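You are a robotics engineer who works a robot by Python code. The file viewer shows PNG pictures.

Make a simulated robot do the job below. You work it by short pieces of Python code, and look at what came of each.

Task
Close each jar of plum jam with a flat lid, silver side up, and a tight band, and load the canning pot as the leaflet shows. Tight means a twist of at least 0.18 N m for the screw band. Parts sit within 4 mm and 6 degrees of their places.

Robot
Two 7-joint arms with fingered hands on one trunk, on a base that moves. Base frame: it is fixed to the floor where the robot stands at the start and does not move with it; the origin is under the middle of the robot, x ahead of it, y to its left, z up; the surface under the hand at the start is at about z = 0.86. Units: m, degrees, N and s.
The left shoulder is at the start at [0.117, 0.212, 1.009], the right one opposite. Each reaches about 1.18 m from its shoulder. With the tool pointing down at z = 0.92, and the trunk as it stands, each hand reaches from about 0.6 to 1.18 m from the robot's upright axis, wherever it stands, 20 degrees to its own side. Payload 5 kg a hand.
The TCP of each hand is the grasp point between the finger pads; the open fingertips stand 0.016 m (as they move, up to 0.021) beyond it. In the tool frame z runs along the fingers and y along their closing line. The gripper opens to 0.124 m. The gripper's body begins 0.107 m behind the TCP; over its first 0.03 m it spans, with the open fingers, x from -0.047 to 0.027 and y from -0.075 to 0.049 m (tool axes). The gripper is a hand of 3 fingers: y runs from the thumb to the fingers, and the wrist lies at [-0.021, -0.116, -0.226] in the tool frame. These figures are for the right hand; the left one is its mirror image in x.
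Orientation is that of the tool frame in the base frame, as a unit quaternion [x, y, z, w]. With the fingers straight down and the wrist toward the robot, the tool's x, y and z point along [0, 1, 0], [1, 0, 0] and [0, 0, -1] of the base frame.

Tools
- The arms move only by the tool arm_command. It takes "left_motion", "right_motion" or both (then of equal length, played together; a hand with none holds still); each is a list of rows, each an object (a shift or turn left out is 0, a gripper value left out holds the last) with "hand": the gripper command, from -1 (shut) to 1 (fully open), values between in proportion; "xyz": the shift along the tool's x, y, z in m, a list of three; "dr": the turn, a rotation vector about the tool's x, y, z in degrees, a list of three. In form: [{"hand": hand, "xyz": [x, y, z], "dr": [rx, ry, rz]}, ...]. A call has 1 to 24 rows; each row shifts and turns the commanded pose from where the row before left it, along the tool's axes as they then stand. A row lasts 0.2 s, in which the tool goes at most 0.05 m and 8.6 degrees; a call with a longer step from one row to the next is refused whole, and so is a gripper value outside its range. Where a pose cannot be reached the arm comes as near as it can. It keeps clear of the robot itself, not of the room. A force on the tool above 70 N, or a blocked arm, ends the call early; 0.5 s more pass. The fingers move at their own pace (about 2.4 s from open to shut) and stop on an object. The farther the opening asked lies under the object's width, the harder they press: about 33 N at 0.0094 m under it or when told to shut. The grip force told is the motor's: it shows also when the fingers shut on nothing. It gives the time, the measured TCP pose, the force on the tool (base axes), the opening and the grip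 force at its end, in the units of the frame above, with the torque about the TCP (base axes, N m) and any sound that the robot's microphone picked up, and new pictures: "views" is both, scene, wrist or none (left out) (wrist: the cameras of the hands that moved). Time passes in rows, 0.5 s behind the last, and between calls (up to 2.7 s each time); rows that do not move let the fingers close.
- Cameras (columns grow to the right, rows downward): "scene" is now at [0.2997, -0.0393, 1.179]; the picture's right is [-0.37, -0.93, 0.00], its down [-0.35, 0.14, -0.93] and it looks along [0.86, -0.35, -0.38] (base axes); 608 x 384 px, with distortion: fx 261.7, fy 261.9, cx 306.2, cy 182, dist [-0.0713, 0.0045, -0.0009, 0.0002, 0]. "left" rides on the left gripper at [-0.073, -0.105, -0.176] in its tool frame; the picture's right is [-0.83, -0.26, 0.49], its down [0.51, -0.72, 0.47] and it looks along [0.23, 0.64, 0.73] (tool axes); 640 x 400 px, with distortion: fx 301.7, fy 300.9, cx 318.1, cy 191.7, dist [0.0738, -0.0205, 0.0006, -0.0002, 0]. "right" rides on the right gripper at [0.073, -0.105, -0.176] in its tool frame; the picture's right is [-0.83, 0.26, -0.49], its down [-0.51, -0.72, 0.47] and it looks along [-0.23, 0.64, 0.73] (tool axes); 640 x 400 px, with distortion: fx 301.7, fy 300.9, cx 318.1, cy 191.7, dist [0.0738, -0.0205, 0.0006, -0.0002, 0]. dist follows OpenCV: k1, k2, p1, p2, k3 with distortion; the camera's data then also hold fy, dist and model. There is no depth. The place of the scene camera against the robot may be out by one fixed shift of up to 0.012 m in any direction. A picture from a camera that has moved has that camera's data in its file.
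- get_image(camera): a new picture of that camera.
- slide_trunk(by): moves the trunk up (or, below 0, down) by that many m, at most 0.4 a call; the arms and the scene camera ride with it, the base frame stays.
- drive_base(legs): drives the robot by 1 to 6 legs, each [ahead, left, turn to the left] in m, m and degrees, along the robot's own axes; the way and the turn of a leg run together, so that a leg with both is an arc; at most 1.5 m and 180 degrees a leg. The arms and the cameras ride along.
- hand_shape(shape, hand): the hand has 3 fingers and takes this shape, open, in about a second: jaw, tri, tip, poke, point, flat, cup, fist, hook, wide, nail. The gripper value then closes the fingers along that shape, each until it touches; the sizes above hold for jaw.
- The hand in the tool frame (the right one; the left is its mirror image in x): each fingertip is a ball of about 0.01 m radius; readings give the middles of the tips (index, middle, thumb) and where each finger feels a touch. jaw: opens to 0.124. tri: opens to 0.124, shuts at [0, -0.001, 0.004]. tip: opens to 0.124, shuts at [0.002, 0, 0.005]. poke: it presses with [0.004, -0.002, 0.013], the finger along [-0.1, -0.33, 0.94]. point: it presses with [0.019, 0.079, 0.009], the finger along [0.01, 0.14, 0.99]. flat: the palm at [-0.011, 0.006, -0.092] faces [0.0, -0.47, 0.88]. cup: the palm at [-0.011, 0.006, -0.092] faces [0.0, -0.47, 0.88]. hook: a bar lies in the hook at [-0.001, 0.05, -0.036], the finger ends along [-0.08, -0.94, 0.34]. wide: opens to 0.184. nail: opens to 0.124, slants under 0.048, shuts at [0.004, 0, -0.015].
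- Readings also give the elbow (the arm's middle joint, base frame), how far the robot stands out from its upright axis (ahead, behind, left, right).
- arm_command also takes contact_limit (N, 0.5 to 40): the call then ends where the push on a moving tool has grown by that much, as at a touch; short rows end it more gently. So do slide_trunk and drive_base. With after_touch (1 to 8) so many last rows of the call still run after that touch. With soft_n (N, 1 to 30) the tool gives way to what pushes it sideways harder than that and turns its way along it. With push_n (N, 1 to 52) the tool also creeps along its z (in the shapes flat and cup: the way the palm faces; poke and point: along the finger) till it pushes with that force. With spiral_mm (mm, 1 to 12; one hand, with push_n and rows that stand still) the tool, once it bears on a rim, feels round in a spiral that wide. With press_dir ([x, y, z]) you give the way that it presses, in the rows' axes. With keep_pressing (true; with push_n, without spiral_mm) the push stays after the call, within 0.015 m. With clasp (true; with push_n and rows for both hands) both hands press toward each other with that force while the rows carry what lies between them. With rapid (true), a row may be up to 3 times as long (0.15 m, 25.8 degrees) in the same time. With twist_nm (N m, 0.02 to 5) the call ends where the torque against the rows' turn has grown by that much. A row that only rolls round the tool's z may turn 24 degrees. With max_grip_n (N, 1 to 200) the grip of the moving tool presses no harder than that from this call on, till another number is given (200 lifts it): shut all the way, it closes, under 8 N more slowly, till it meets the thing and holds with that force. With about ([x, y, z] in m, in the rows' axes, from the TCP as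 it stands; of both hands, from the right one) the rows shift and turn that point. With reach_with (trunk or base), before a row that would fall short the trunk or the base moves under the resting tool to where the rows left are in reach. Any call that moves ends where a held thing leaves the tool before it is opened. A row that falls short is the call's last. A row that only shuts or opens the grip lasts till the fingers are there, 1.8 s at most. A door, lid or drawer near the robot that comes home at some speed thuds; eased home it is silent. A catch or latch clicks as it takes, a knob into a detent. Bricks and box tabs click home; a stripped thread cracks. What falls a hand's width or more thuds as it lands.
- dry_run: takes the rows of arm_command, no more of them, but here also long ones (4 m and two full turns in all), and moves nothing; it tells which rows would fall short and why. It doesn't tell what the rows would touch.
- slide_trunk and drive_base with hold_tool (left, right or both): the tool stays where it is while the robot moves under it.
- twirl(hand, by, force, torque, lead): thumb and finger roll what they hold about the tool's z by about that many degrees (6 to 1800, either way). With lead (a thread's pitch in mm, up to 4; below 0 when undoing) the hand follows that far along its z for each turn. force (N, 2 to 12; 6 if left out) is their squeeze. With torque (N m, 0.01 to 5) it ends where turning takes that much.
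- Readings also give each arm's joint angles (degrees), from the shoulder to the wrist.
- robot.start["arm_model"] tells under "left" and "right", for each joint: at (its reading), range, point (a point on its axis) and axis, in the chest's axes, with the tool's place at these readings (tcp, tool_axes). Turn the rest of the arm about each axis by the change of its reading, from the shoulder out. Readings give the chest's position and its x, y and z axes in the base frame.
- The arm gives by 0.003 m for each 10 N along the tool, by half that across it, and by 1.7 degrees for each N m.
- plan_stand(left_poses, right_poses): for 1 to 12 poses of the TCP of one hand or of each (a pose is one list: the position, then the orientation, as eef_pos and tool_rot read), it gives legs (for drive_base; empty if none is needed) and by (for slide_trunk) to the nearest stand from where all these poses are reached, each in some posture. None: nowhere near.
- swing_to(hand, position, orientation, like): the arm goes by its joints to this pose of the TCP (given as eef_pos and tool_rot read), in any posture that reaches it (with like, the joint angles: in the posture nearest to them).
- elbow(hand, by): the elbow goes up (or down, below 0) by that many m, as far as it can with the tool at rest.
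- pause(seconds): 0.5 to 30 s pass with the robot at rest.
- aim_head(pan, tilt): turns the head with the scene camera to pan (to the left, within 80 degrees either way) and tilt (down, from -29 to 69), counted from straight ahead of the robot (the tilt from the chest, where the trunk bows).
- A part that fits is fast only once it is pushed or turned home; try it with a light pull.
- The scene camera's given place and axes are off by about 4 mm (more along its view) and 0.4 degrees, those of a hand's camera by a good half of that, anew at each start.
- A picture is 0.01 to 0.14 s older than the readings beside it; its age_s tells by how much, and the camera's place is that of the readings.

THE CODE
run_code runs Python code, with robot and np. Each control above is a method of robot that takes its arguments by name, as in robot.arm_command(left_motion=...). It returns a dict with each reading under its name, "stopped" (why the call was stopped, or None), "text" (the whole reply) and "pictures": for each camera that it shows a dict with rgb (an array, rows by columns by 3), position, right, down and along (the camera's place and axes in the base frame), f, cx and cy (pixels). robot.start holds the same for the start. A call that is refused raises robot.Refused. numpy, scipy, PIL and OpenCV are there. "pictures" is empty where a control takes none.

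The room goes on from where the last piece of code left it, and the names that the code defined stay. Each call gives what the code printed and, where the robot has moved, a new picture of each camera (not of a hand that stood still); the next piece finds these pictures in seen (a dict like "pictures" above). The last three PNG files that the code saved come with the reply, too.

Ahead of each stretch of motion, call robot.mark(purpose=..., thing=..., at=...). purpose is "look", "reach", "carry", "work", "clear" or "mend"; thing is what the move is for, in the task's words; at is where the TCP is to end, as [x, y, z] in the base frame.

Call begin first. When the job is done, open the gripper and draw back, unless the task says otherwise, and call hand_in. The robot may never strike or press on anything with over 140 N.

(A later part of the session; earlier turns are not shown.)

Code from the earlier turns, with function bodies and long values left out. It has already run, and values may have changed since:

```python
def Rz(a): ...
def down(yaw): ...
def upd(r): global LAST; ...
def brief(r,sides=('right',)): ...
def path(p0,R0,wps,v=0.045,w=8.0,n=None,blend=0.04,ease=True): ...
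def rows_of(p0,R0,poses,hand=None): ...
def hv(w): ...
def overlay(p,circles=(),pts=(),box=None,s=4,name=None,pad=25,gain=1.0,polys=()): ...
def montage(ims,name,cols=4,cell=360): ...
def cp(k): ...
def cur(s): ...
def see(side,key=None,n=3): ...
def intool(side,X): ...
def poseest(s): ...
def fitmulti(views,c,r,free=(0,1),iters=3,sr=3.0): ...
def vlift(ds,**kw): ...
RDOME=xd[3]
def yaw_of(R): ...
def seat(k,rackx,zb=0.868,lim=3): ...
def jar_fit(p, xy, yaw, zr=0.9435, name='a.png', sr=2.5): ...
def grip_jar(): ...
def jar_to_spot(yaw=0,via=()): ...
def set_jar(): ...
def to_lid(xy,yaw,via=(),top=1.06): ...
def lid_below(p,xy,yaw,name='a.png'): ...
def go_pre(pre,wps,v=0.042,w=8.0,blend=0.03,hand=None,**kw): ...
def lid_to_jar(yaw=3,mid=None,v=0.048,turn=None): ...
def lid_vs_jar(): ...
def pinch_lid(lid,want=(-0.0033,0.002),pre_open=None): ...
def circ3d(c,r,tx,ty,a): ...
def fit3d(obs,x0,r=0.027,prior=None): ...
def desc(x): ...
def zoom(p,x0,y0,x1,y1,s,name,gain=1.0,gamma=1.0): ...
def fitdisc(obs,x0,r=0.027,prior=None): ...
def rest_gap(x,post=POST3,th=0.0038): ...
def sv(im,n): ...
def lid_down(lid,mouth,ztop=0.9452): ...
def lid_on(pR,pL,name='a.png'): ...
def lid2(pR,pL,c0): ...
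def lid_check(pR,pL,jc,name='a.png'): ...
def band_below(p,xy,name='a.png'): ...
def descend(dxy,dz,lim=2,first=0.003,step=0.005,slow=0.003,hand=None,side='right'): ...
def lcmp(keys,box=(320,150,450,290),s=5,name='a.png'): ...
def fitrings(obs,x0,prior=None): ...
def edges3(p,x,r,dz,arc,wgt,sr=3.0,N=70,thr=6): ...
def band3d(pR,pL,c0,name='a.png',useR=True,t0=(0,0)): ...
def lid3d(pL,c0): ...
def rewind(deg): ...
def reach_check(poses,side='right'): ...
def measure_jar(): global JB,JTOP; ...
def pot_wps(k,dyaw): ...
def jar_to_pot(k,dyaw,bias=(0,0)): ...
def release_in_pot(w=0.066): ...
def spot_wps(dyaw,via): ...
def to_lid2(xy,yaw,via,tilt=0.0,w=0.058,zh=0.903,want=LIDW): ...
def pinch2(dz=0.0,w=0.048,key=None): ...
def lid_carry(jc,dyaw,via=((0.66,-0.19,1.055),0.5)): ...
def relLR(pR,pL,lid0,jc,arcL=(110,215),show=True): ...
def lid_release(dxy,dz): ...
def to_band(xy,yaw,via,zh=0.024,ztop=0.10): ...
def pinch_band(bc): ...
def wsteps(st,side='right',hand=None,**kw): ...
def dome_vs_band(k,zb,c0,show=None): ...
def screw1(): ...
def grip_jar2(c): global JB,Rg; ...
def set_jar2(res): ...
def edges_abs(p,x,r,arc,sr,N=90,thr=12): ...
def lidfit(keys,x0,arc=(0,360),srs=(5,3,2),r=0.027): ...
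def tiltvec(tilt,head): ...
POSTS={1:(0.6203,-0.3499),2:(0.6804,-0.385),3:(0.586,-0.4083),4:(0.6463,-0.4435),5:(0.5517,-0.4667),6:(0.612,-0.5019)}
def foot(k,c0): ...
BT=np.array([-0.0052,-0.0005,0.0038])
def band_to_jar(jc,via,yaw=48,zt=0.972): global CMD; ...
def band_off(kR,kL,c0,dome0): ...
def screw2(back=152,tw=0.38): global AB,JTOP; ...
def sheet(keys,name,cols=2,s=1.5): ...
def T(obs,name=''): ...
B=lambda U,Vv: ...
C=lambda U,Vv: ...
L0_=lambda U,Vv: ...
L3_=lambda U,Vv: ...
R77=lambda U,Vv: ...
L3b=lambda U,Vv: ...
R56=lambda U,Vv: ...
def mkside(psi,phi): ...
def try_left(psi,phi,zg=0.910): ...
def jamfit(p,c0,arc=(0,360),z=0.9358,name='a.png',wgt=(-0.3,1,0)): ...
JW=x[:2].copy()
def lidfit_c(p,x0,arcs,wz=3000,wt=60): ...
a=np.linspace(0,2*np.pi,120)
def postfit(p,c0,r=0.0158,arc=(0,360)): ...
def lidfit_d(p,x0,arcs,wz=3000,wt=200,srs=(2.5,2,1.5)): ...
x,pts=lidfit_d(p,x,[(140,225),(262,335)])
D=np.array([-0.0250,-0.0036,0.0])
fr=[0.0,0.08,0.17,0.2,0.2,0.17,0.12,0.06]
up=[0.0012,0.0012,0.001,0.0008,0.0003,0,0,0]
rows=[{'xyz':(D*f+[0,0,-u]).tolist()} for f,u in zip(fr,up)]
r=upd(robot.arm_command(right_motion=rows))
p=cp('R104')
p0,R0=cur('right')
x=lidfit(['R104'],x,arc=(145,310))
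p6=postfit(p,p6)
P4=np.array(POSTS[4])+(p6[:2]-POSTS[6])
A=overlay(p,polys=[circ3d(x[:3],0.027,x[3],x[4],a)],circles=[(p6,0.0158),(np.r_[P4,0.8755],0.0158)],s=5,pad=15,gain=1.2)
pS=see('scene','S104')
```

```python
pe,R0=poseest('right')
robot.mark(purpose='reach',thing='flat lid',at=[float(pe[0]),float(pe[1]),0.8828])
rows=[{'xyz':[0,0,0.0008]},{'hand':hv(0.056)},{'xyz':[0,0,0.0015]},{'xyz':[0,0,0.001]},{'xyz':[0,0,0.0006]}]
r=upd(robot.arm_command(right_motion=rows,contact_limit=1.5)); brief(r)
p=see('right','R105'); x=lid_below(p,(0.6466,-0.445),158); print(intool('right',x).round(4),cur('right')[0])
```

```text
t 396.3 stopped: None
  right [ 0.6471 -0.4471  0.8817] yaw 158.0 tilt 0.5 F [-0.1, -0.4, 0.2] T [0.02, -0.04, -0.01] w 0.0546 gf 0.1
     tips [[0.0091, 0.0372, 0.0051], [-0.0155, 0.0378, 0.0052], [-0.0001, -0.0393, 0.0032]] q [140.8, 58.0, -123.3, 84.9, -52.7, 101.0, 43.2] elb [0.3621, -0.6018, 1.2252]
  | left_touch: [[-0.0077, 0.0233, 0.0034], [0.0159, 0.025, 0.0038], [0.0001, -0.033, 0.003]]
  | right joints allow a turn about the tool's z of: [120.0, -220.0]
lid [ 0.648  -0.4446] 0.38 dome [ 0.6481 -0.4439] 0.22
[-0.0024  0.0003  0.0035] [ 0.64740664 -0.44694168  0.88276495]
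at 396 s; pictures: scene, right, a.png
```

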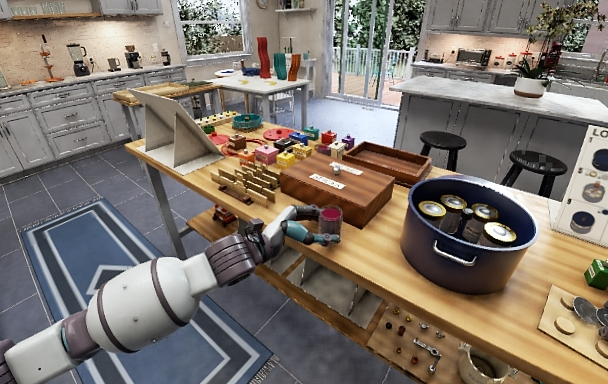

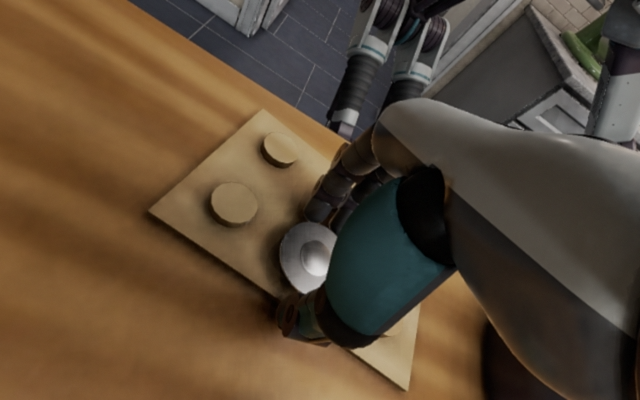

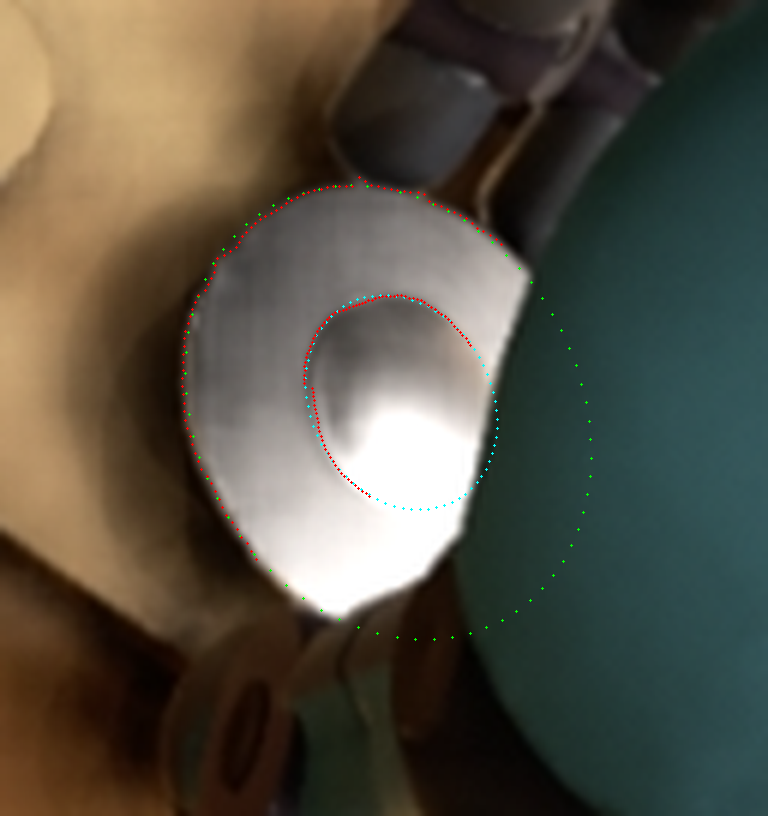

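```python
rows=[{'hand':hv(0.0465),'xyz':[0.001,0,0.0002]},{'xyz':[0,0,0]},{'xyz':[0,0,0]},{'xyz':[0,0,0]}]
r=upd(robot.arm_command(right_motion=rows,max_grip_n=2)); brief(r)
p=see('right','R106'); zoom(p,250,200,370,330,7,'a.png',1.2,0.75)
```

```text
t 397.2 stopped: None
  right [ 0.6441 -0.4478  0.882 ] yaw 158.0 tilt 0.6 F [0.4, 0.8, 1.2] T [0.02, 0.06, -0.03] w 0.051 gf 2.6
     tips [[0.0083, 0.0344, 0.0049], [-0.0162, 0.0355, 0.0052], [0.0, -0.0359, 0.0031]] q [140.8, 58.2, -123.3, 85.1, -52.8, 101.0, 43.1] elb [0.3572, -0.6027, 1.2246]
  | left_mean force: [0.39, -0.08, -0.2]
  | left_touch: [[-0.0078, 0.0235, 0.0024], [0.0156, 0.026, 0.0036], [-0.0003, -0.0336, 0.0034]]
  | right_mean force: [-0.1, 0.04, 1.16]
  | right_touch: [[0.0133, 0.0346, 0.0153], [-0.0128, 0.0268, 0.0035], [-0.0002, -0.0254, 0.0035]]
  | right joints allow a turn about the tool's z of: [120.0, -220.0]
at 397 s; pictures: scene, right, a.png
```

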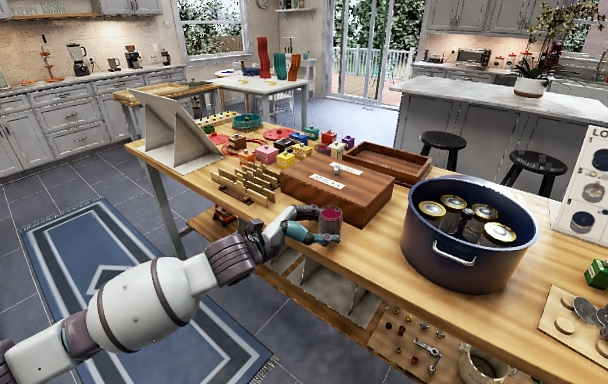

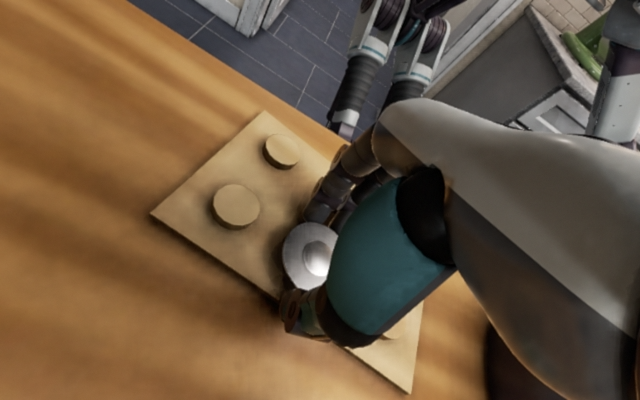

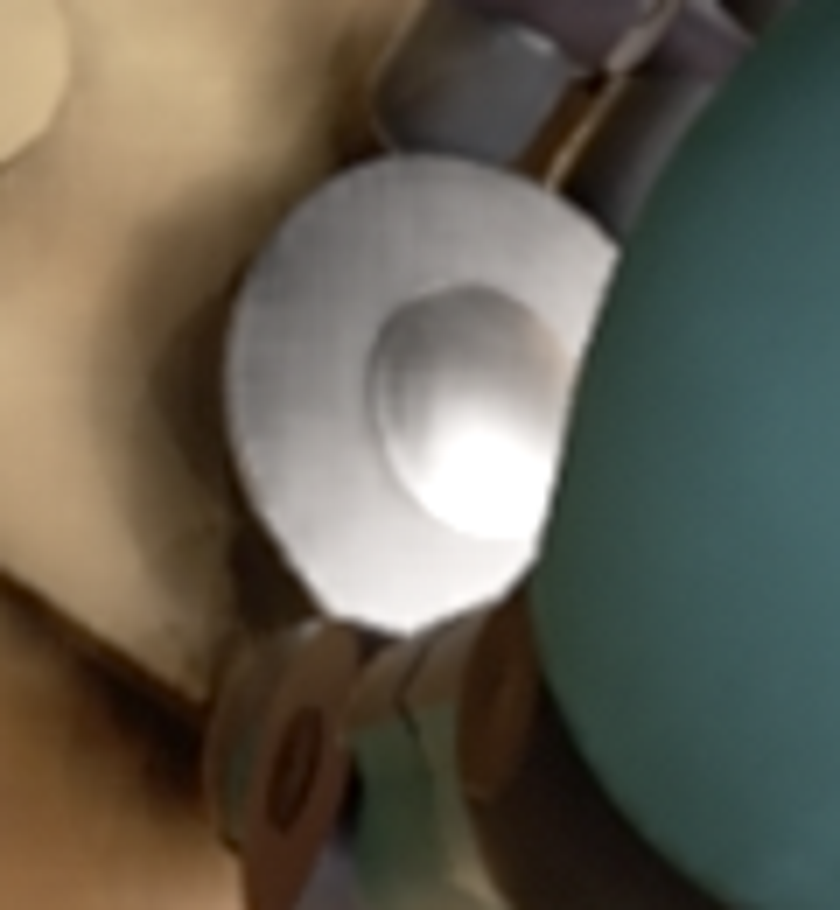

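```python
robot.mark(purpose='carry',thing='flat lid',at=[float(JW[0]),float(JW[1]),0.95])
r=vlift([0.0008,0.001]); brief(r)
p=see('right','R107'); p0,R0=cur('right'); xl,El,m=fitmulti([(p,dict(arc=(158-12,158+150),wgt=(-1,-1,-1)))],p0+R0@np.array([-0.0042,0.0003,0.0025]),0.027); print(intool('right',xl[:3]).round(4),m)
zoom(p,250,200,370,330,7,'a.png',1.2,0.75)
```

```text
t 397.9 stopped: None
  right [ 0.6455 -0.4479  0.8835] yaw 158.0 tilt 0.5 F [0.5, -0.7, 0.5] T [0.03, 0.03, 0.0] w 0.0498 gf 2.2
     tips [[0.0089, 0.0343, 0.0052], [-0.0162, 0.0355, 0.0052], [0.0002, -0.0347, 0.0046]] q [140.9, 58.3, -123.3, 85.2, -52.8, 101.1, 43.2] elb [0.3559, -0.6053, 1.2264]
  | left_touch: [[-0.0075, 0.0236, 0.0029], [0.0147, 0.0251, 0.0037], [0.0009, -0.0322, 0.0028]]
  | right_touch: [[0.0056, 0.0263, 0.0034], [-0.0116, 0.0271, 0.0041], [-0.0017, -0.0249, 0.0042]]
  | right joints allow a turn about the tool's z of: [120.0, -220.0]
[-0.0043  0.0003  0.0025] 0.24395454727769778
at 398 s; pictures: scene, a.png
```

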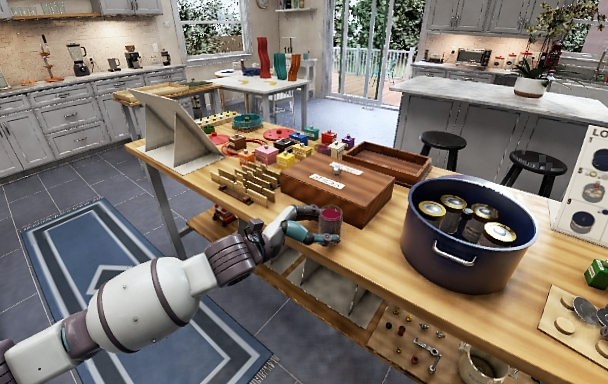

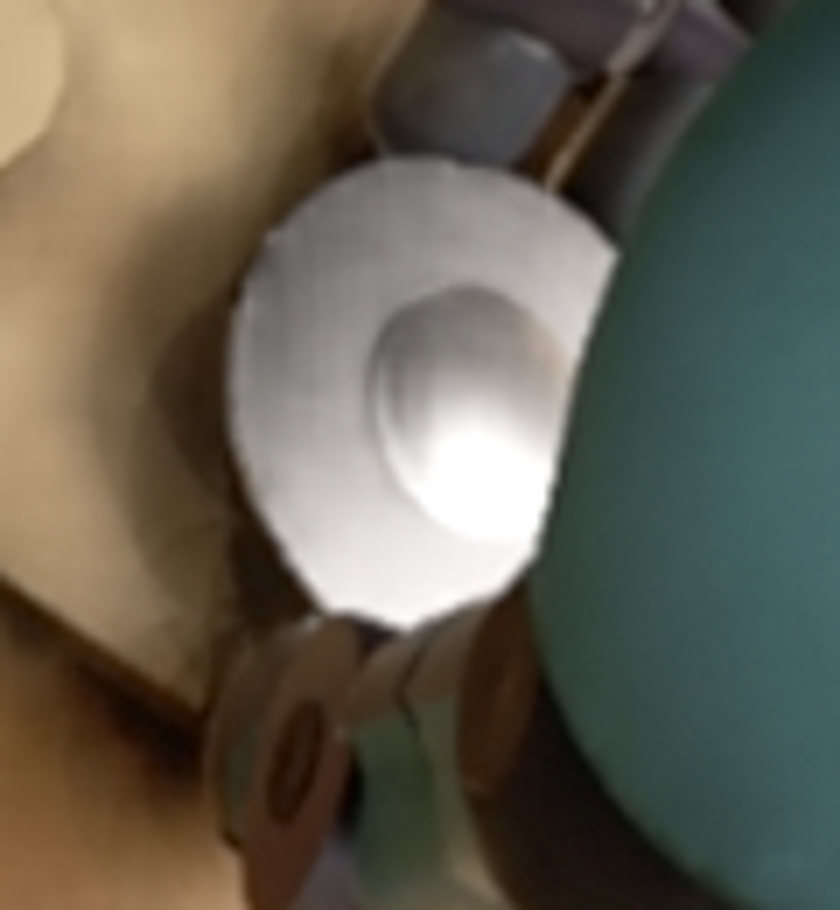

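```python
LIDT=np.array([-0.0043,0.0003,0.0025])
r=vlift([0.002,0.005,0.008])
if r['right_gripper_force']>1 and r['right_gripper_width']>0.048:
    r=lid_carry(JW,112)
    xl,xi=lid_vs_jar()
else: brief(r)
```

```text
20 rows
every row is in reach
right fingertips at the last pose, as now bent (base frame): [[0.756, 0.088, 0.968], [0.731, 0.087, 0.968], [0.747, 0.157, 0.968]]
t 403.4 stopped: None
  right [0.7482 0.1221 0.9744] yaw -90.0 tilt 0.7 F [-1.0, -0.1, 0.2] T [0.04, 0.02, -0.04] w 0.0492 gf 1.6
     tips [[0.0089, 0.0343, 0.0052], [-0.0162, 0.0355, 0.0052], [0.0014, -0.035, 0.0033]] q [137.1, -2.0, -105.4, 72.3, -84.0, 115.3, -21.2] elb [0.5492, -0.161, 1.2669]
  | left_touch: [[-0.0082, 0.0242, 0.0031], [0.0165, 0.0252, 0.002], [-0.0002, -0.0323, 0.0029]]
  | right_touch: [[0.0053, 0.026, 0.0038], [-0.0119, 0.0266, 0.0043], [0.0004, -0.0255, 0.0039]]
  | right joints allow a turn about the tool's z of: [220.0, -150.0]
lid [0.7464 0.1215 0.9711] 0.25 in tool [-0.0037  0.      0.0025] | mouth [0.7383 0.1271 0.9431] 0.14 67 | left jam [0.7402 0.1251 0.9363] 0.25
at 403 s; pictures: scene, right, a.png
```

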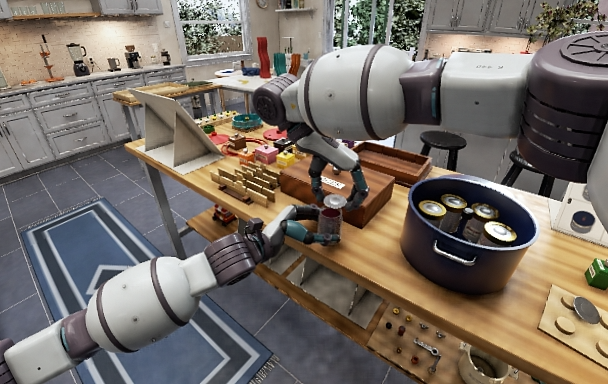

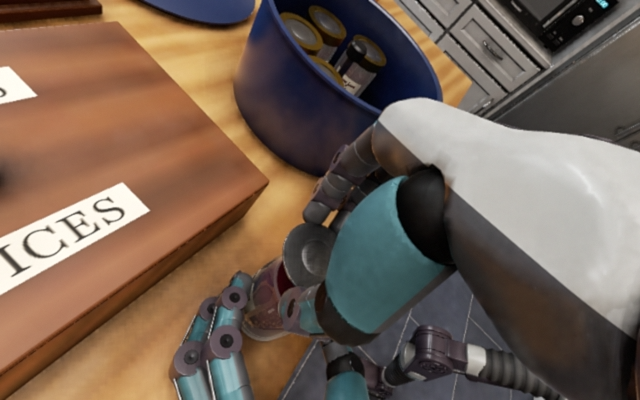

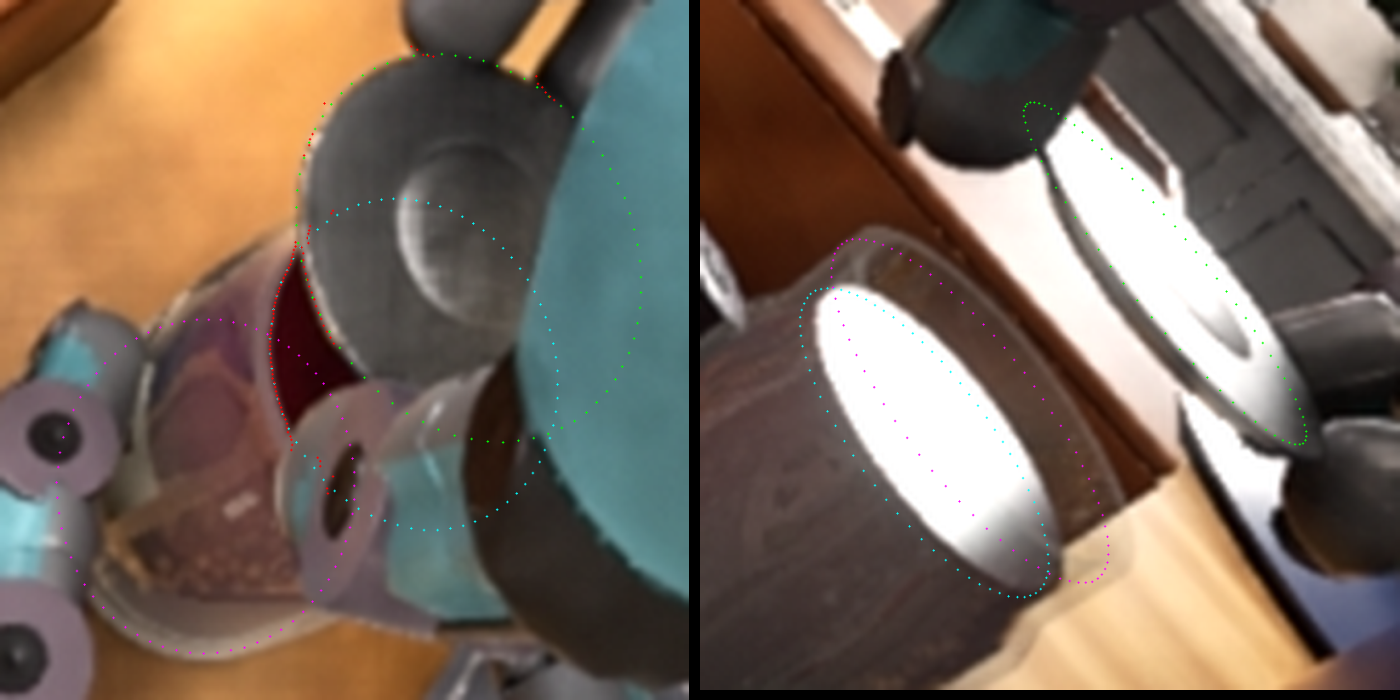

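```python
LIDT=np.array([-0.0038,0.0001,0.0025])
pR=see('right','R108'); pL=see('left','L108')
xL,jL,eL=relLR(pR,pL,xl,np.r_[JW,0.9358])
f_=foot('R108',xi)
print('R lid-mouth',(xl-xi)[:2].round(4),'lateral',((xl-xi)[:2]@eL).round(4), 'L lid-jam',(xL-jL)[:2].round(4))
cmd=np.r_[JW,0.972]-cur('right')[1]@np.array([-0.0043,0.0003,0.0025]); print('res',(cmd-poseest('right')[0]).round(4))
```

```text
L lid [0.7456 0.1215 0.9722] 0.78 134 jam [0.7417 0.124  0.9356] 0.23 lateral lid-jam 0.0 eL [0.55 0.84]
R108 foot [0.7378 0.1286] 0.23 49 lid-foot [ 0.0085 -0.0072]
R lid-mouth [ 0.0081 -0.0056] lateral -0.0003 L lid-jam [ 0.0039 -0.0025]
res [-0.0033  0.0018  0.0005]
at 403 s; pictures: b.png
```

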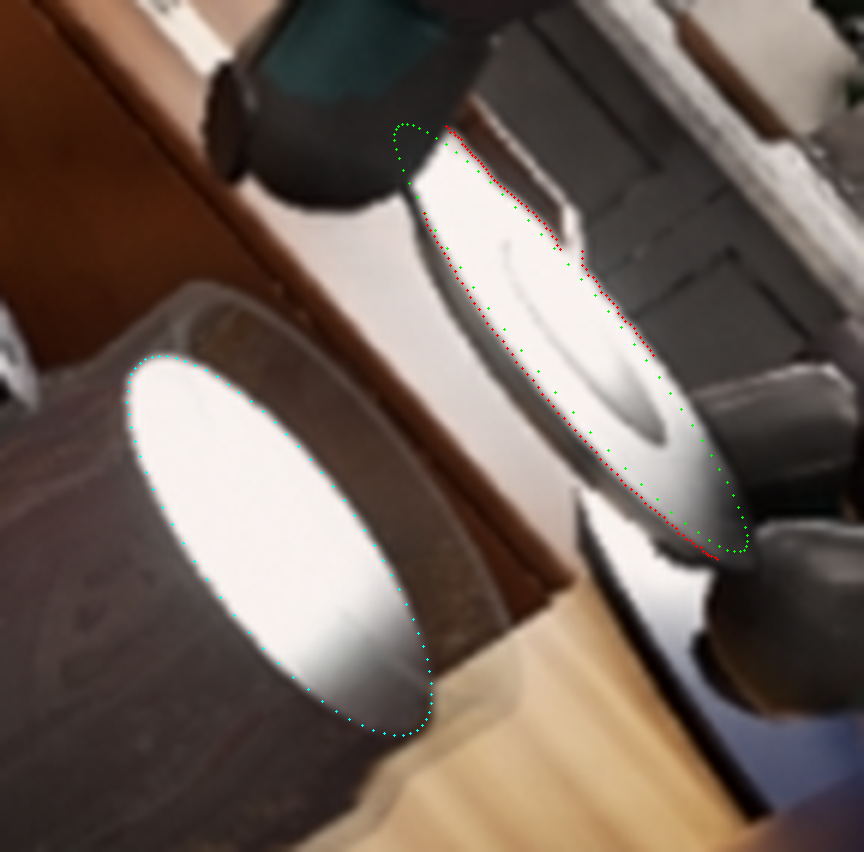

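```python
r=wsteps([[-0.003,0.0022,-0.004],[-0.002,0.0015,-0.006],[0,0,-0.004],[0,0,-0.002]])
pR=see('right','R109'); pL=see('left','L109')
xl,xi=lid_vs_jar()
xL,jL,eL=relLR(pR,pL,xl,np.r_[JW,0.9358])
f_=foot('R109',xi)
print('R lid-mouth',(xl-xi)[:2].round(4),'lateral',((xl-xi)[:2]@eL).round(4), 'L lid-jam',(xL-jL)[:2].round(4))
```

```text
t 404.5 stopped: None
  right [0.7414 0.1252 0.9579] yaw -90.0 tilt 0.7 F [-0.4, -0.1, 0.2] T [0.03, 0.01, 0.0] w 0.0481 gf 1.8
     tips [[0.0089, 0.0343, 0.0052], [-0.0162, 0.0355, 0.0052], [-0.0001, -0.0351, 0.0035]] q [136.0, -2.1, -105.8, 73.3, -84.2, 114.5, -19.7] elb [0.5541, -0.1581, 1.2575]
  | left_touch: [[-0.0087, 0.0231, 0.0032], [0.0161, 0.0249, 0.0029], [-0.0002, -0.033, 0.0014]]
  | right_touch: [[0.0054, 0.0257, 0.004], [-0.0125, 0.0265, 0.0049], [-0.0005, -0.0256, 0.005]]
  | right joints allow a turn about the tool's z of: [210.0, -150.0]
lid [0.738  0.1273 0.9552] 0.23 in tool [-0.0044 -0.0007  0.0025] | mouth [0.7381 0.1262 0.9434] 0.61 63 | left jam [0.7396 0.1253 0.9363] 0.2
L lid [0.7364 0.1246 0.9561] 0.7 119 jam [0.7456 0.1223 0.9344] 0.99 lateral lid-jam -0.0031 eL [0.55 0.84]
R109 foot [0.7364 0.13  ] 0.3 31 lid-foot [ 0.0022 -0.0035]
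R lid-mouth [-0.0001  0.0011] lateral 0.0009 L lid-jam [-0.0092  0.0023]
at 405 s; pictures: scene, right, a.png, b.png
```

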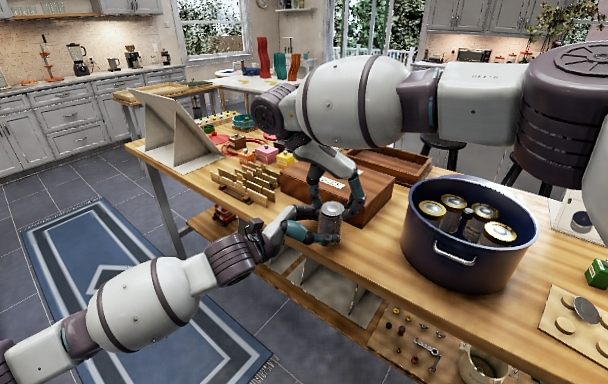

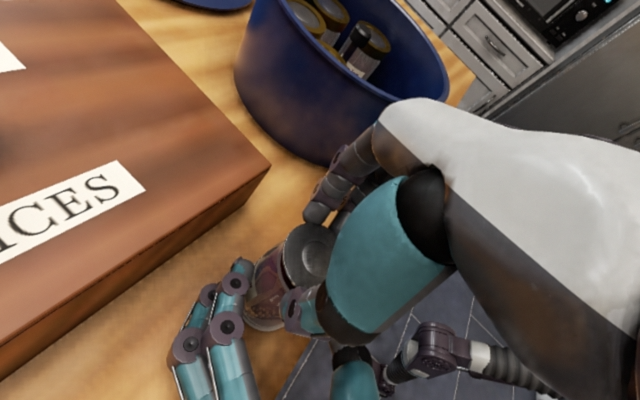

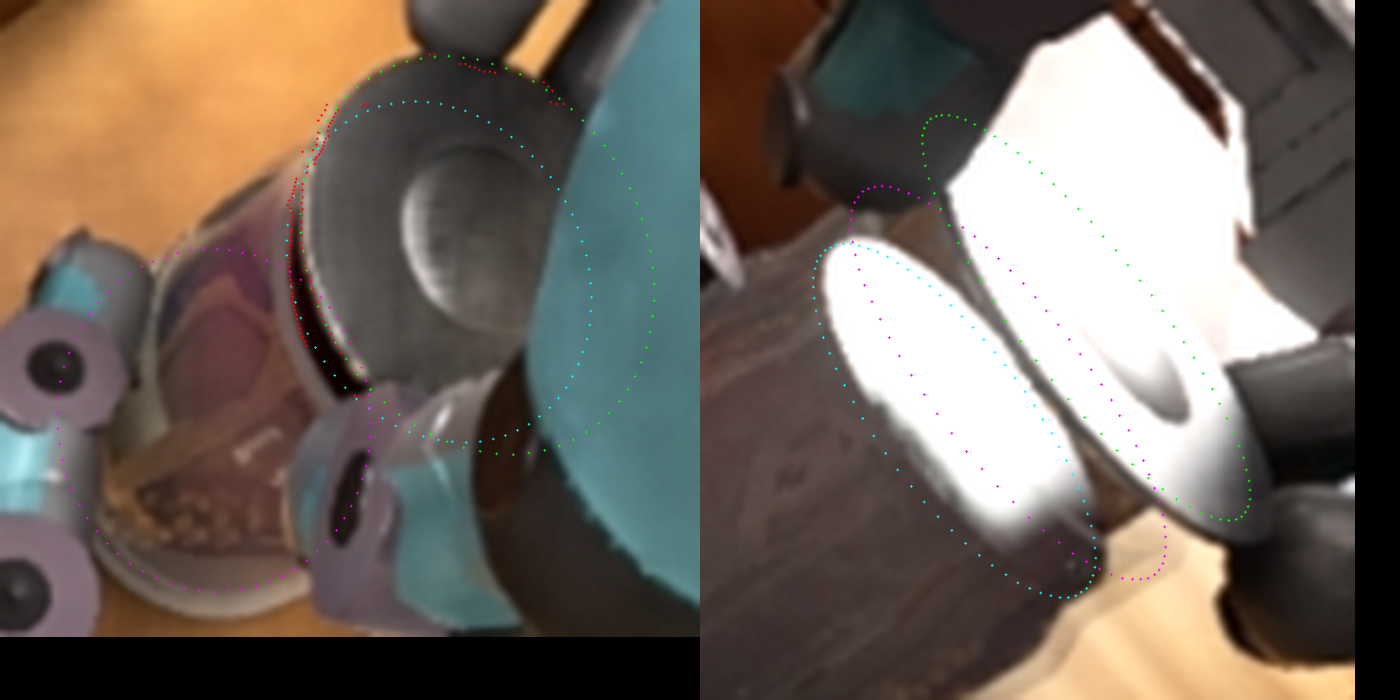

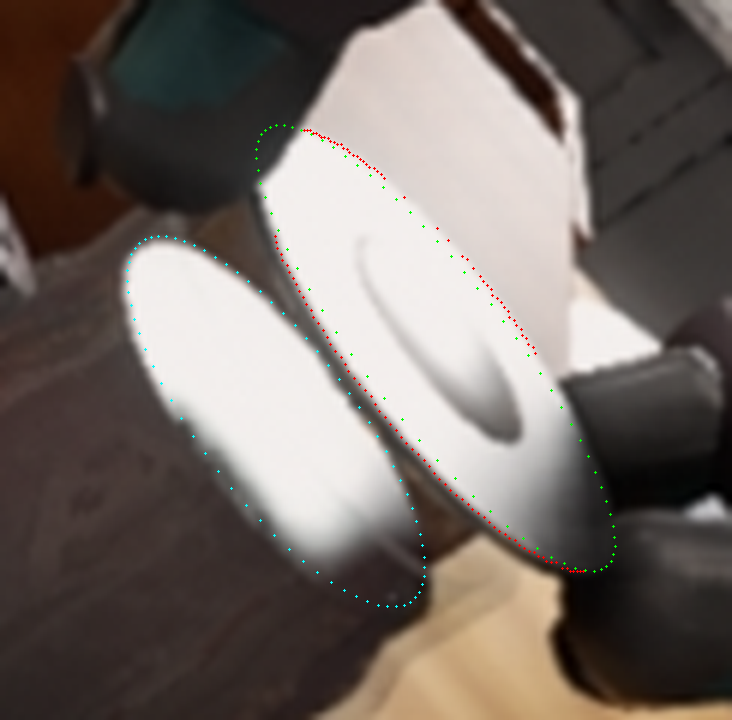

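```python
c=np.array([0.7417,0.124])
A=overlay(cp('L109'),circles=[(np.r_[c,0.9356],0.0242),(np.r_[c,0.9435],0.0265),(np.r_[c,0.9561],0.027)],s=8,pad=12,gain=1.0)
B=overlay(cp('L108'),circles=[(np.r_[c,0.9356],0.0242),(np.r_[c,0.9435],0.0265),(np.r_[c+[0.006,-0.004],0.9722],0.027)],s=8,pad=12,gain=1.0)
montage([A,B],'a.png',2,780)
print(cur('left')[0],cur('right')[0])
```

```text
[0.74259515 0.12728585 0.89322478] [0.74239094 0.12661118 0.95770463]
at 405 s; pictures: a.png
```

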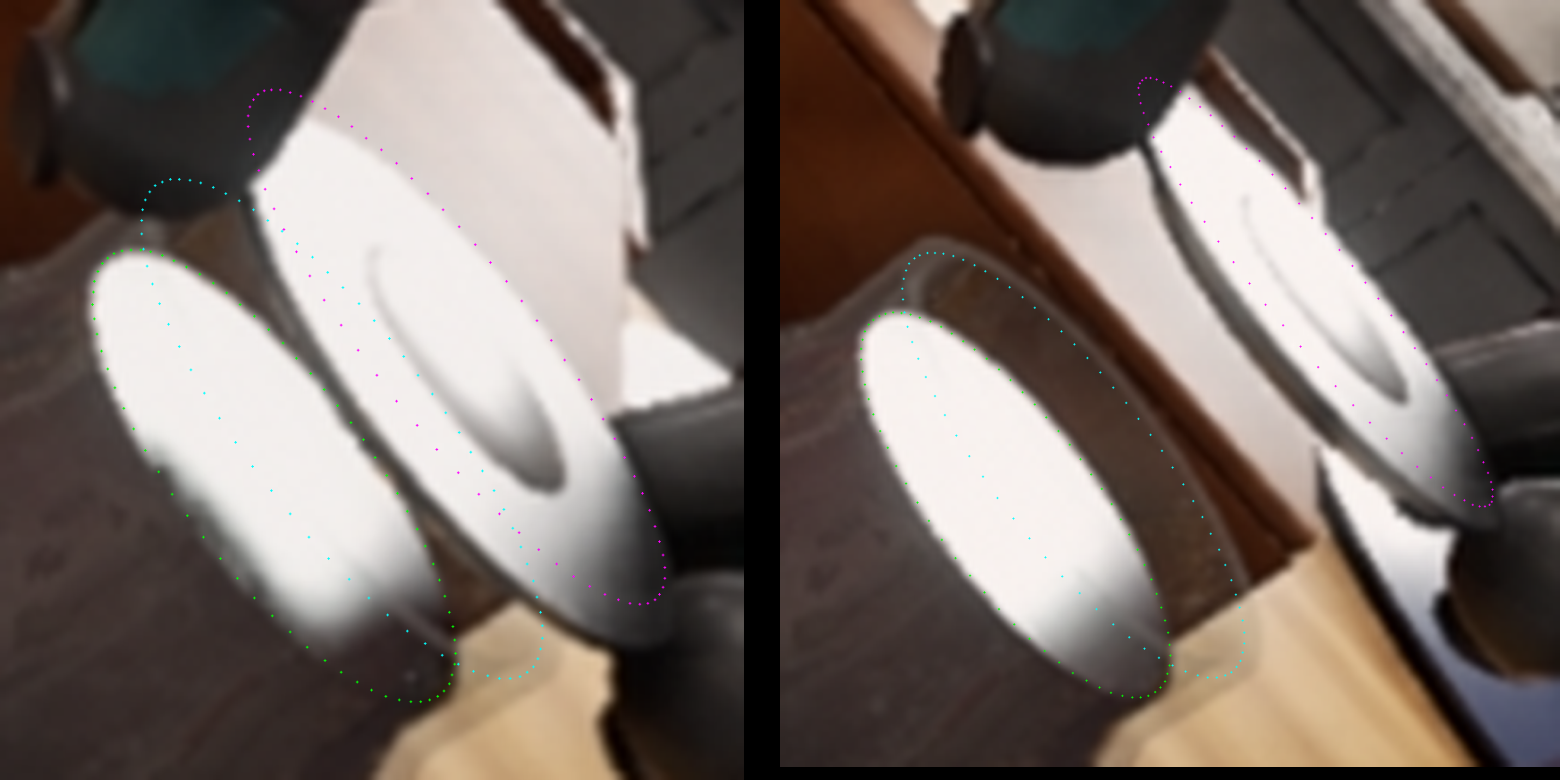

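```python
robot.mark(purpose='carry',thing='flat lid',at=[0.7417,0.127,0.948])
r=lid_release(np.array([0.0005,0.0016]),0.009)
pL=see('left','L110'); x=lid3d(pL,np.r_[0.7417,0.124,0.947])
A=overlay(pL,circles=[(np.r_[c,0.947],0.027)],polys=[circ3d(x[:3],0.027,x[3],x[4],a)],s=7,pad=25,gain=1.0)
pR=see('right','R110'); B=overlay(pR,circles=[(np.r_[0.7383,0.1271,0.947],0.027)],s=7,pad=25,gain=1.3); montage([A,B],'a.png',2,780)
```

```text
t 405.8 stopped: None
  right [0.7424 0.127  0.9489] yaw -90.0 tilt 0.4 F [1.2, 2.1, 1.8] T [0.09, 0.0, 0.0] w 0.0482 gf 1.7
     tips [[0.0088, 0.0334, 0.0039], [-0.0161, 0.0335, 0.0045], [-0.0003, -0.0363, 0.0046]] q [134.5, -2.0, -104.6, 73.2, -85.8, 115.0, -19.4] elb [0.5536, -0.1601, 1.2472]
  | left_touch: [[-0.0073, 0.0239, 0.0033], [0.0157, 0.0253, 0.0022], [0.0006, -0.0327, 0.0029]]
  | right_touch: [-, [-0.0121, 0.0262, 0.0041], [-0.0026, -0.0271, 0.0039]]
  | right joints allow a turn about the tool's z of: [210.0, -150.0]
t 407.1 stopped: None
  right [0.7431 0.1264 0.9496] yaw -90.0 tilt 0.7 F [0.1, 0.2, 0.6] T [0.01, 0.01, 0.04] w 0.0663 gf 0.1
     tips [[0.0088, 0.0438, 0.0049], [-0.0167, 0.0435, 0.0054], [0.0006, -0.0455, 0.0042]] q [134.4, -2.0, -104.7, 73.2, -85.9, 115.1, -19.4] elb [0.5581, -0.1583, 1.2428]
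  | left_mean force: [0.33, -0.49, -0.14]
  | left_touch: [[-0.0077, 0.0243, 0.003], [0.0162, 0.0251, 0.003], [-0.0001, -0.033, 0.0012]]
  | right_mean force: [0.26, 1.04, 0.87]
  | right joints allow a turn about the tool's z of: [210.0, -150.0]
lid 140 0.25 ('centre', array([0.7377, 0.126 , 0.9481]), 'tilt 0.5 downhill heading 121.5', 'low z 0.9479 high z 0.9484')
at 407 s; pictures: scene, right, a.png
```

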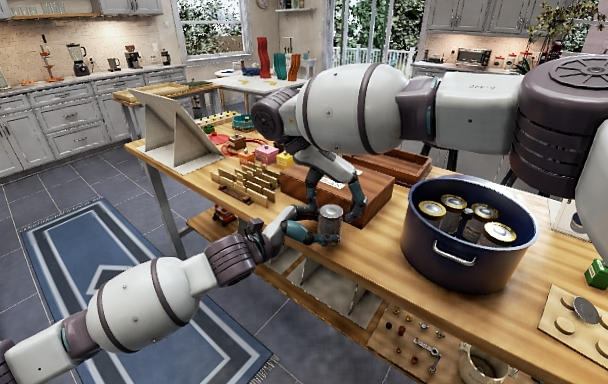

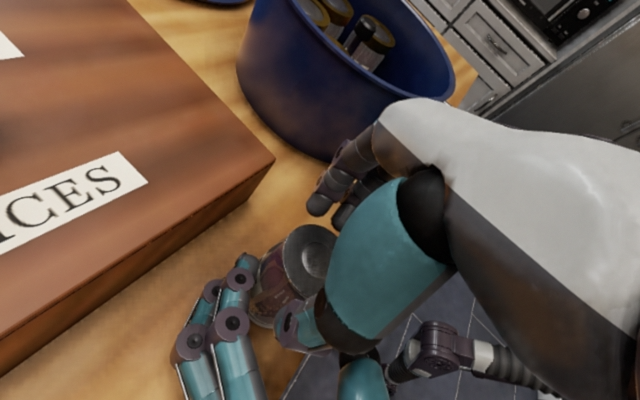

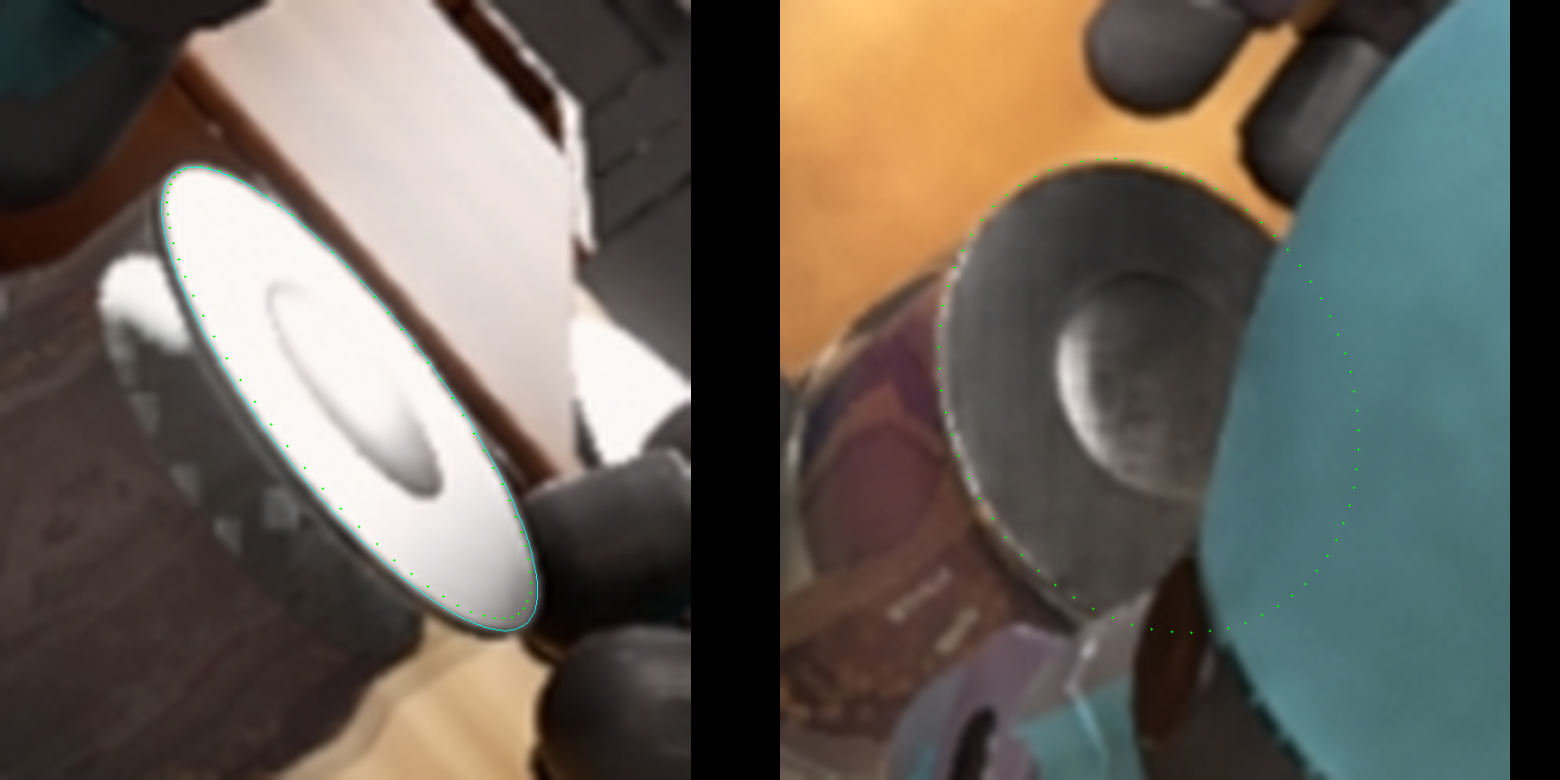

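```python
print(BT)
BT=np.array([-0.0038,0.0,-0.001]) if BT is None else BT
LID5=np.array([0.7383,0.1273,0.9465])
bc=to_band(np.array([0.7752,-0.7737]),-65,[((0.70,-0.17,1.07),0.4),((0.73,-0.55,1.03),0.9)])
print(bc)
```

```text
[-0.0052 -0.0005  0.0038]
25 rows
every row is in reach
right fingertips at the last pose, as now bent (base frame): [[0.805, -0.807, 0.916], [0.782, -0.817, 0.916], [0.76, -0.73, 0.917]]
t 413.8 stopped: None
  right [ 0.7766 -0.7689  0.8999] yaw -65.2 tilt 0.1 F [0.4, -0.8, -0.7] T [-0.02, -0.01, -0.03] w 0.0661 gf 0.0
     tips [[0.0088, 0.0438, 0.0049], [-0.0167, 0.0435, 0.0054], [0.0006, -0.0455, 0.0042]] q [138.3, 70.4, -116.7, 74.3, -118.2, 68.5, -102.7] elb [0.2761, -0.6531, 1.1971]
  | left_touch: [[-0.0078, 0.0229, 0.0032], [0.0166, 0.025, 0.0034], [-0.0005, -0.0328, 0.0014]]
  | right joints allow a turn about the tool's z of: [80.0, -50.0]
band [ 0.7759 -0.7736  0.873 ] 0.0215
[ 0.77590243 -0.77358773  0.873     ]
at 414 s; pictures: scene, right, a.png
```

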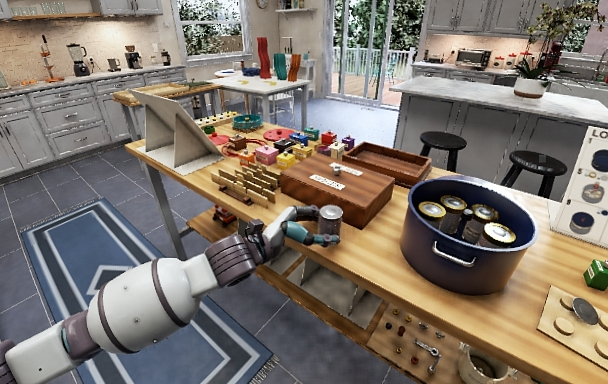

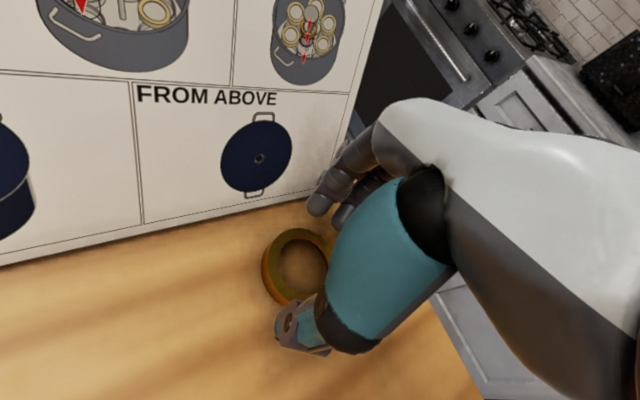

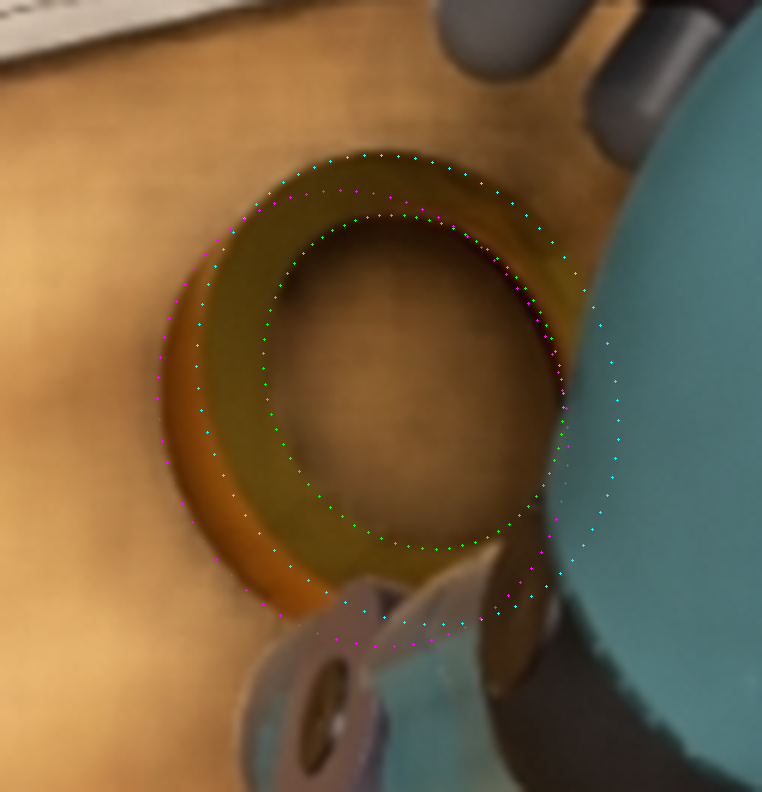

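```python
pe,R0=poseest('right'); pc,_=cur('right')
tcmd=np.r_[0.7752,-0.7737,0.873]-down(-65)@BT; res=(tcmd-pe)[:2]
d=bc-(pc+R0@np.array([-0.0038,0.0,0.0])); print('d',d[:2].round(4),'res',res.round(4))
r=descend(d[:2]-0.7*res,pe[2]-0.8705,slow=0.009)
p=see('right','R111'); bc2=band_below(p,bc); print(intool('right',bc2).round(4))
```

```text
d [ 0.0005 -0.0032] res [ 0.0024 -0.0031]
t 415.8 stopped: stopped in row 7 (right hand): the force on the tool changed by as much as was asked; the commanded pose now lies on the row's line, as far along as the tool got
  right [ 0.7794 -0.7705  0.8761] yaw -65.2 tilt 0.1 F [-0.6, 1.0, 0.6] T [0.0, -0.01, 0.02] w 0.067 gf 0.2
     tips [[0.0088, 0.0438, 0.0049], [-0.0167, 0.0435, 0.0054], [-0.0004, -0.0443, 0.0033]] q [135.9, 70.0, -116.7, 73.5, -118.6, 66.4, -101.6] elb [0.2779, -0.6496, 1.1895]
  | left_touch: [[-0.0076, 0.0226, 0.0031], [0.0164, 0.0249, 0.0033], [-0.0003, -0.0333, 0.0017]]
  | right_touch: [-, [-0.0099, 0.0418, 0.0158], -]
  | right joints allow a turn about the tool's z of: [80.0, -50.0]
  | stopped in row 7 (right hand): the force on the tool changed by as much as was asked; the commanded pose now lies on the row's line, as far along as the tool got
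band [ 0.7759 -0.7751  0.873 ] 0.0213
[-0.0049  0.0012  0.0044]
at 416 s; pictures: scene, right, a.png
```

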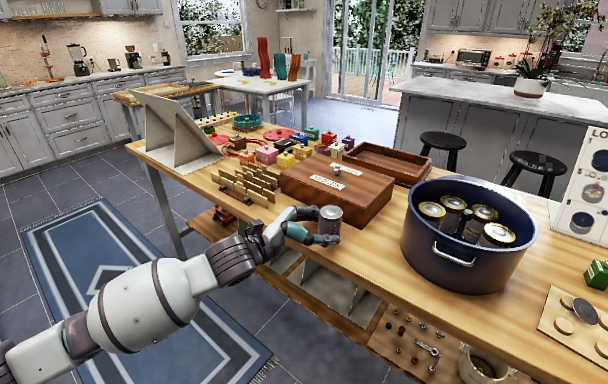

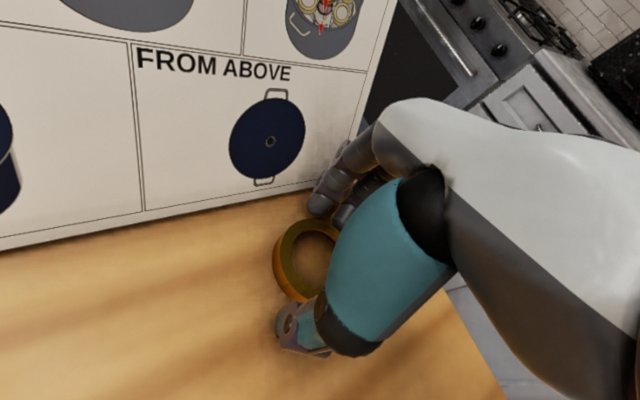

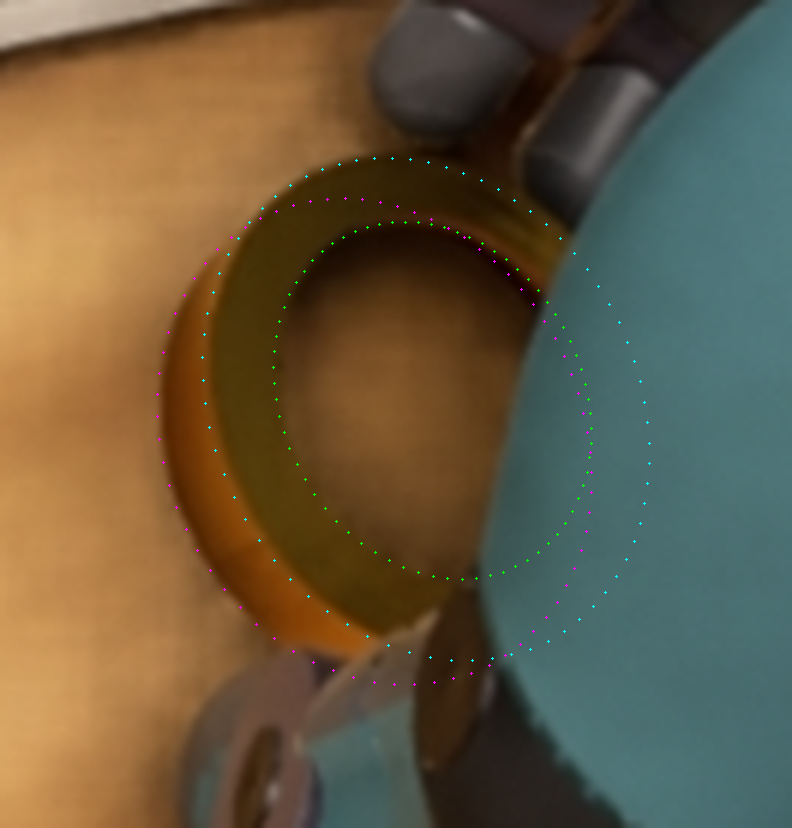

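```python
r=upd(robot.arm_command(right_motion=[{'hand':hv(0.048),'xyz':[-0.0005,0.0005,-0.0003]},{'xyz':[0,0,0]},{'xyz':[0,0,0]},{'xyz':[0,0,0]},{'xyz':[0,0,0]}],max_grip_n=3)); brief(r)
p=see('right','R112'); bc3=band_below(p,bc2); BT=intool('right',bc3); print(BT.round(4))
# plan the carry
p0,R0=cur('right'); y0=yaw_of(R0); dy=(48-y0+180)%360-180; R=Rz(dy)@R0; t=np.r_[LID5[:2],0.972]-R@BT
wps=[(p0+[0,0,0.14],Rz(dy*0.06)@R0),(np.array((0.735,-0.33,1.06)),Rz(dy*0.5)@R0),(t+[0,-0.03,0.075],Rz(dy*0.97)@R0),(t+[0,0,0.04],R),(t,R)]
poses=path(p0,R0,wps,0.09,16,blend=0.04); d=robot.dry_run(right_motion=rows_of(p0,R0,poses,None)); print(d['text'])
```

```text
t 417.1 stopped: None
  right [ 0.7795 -0.7732  0.8766] yaw -65.2 tilt 0.1 F [-0.3, -0.1, -0.6] T [0.01, 0.0, 0.0] w 0.0551 gf 3.3
     tips [[0.0087, 0.0359, 0.0046], [-0.015, 0.0364, 0.0045], [-0.0006, -0.0391, 0.0036]] q [135.9, 70.1, -116.7, 73.4, -118.5, 66.4, -101.7] elb [0.2775, -0.6478, 1.1879]
  | left_mean force: [-0.37, 0.27, -0.19]
  | left_touch: [[-0.0076, 0.0232, 0.0023], [0.0161, 0.0252, 0.003], [-0.0002, -0.0326, 0.002]]
  | right_mean force: [0.0, 0.12, 0.64]
  | right_touch: [[0.0067, 0.0277, 0.0052], [-0.0128, 0.0283, 0.0044], [-0.0024, -0.0297, 0.0039]]
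  | right joints allow a turn about the tool's z of: [80.0, -50.0]
band [ 0.7748 -0.7744  0.873 ] 0.0209
[-0.0038  0.0001  0.0039]
every row is in reach
right fingertips at the last pose, as now bent (base frame): [[0.749, 0.162, 0.971], [0.768, 0.147, 0.971], [0.706, 0.1, 0.973]]
at 417 s; pictures: scene, right, a.png
```

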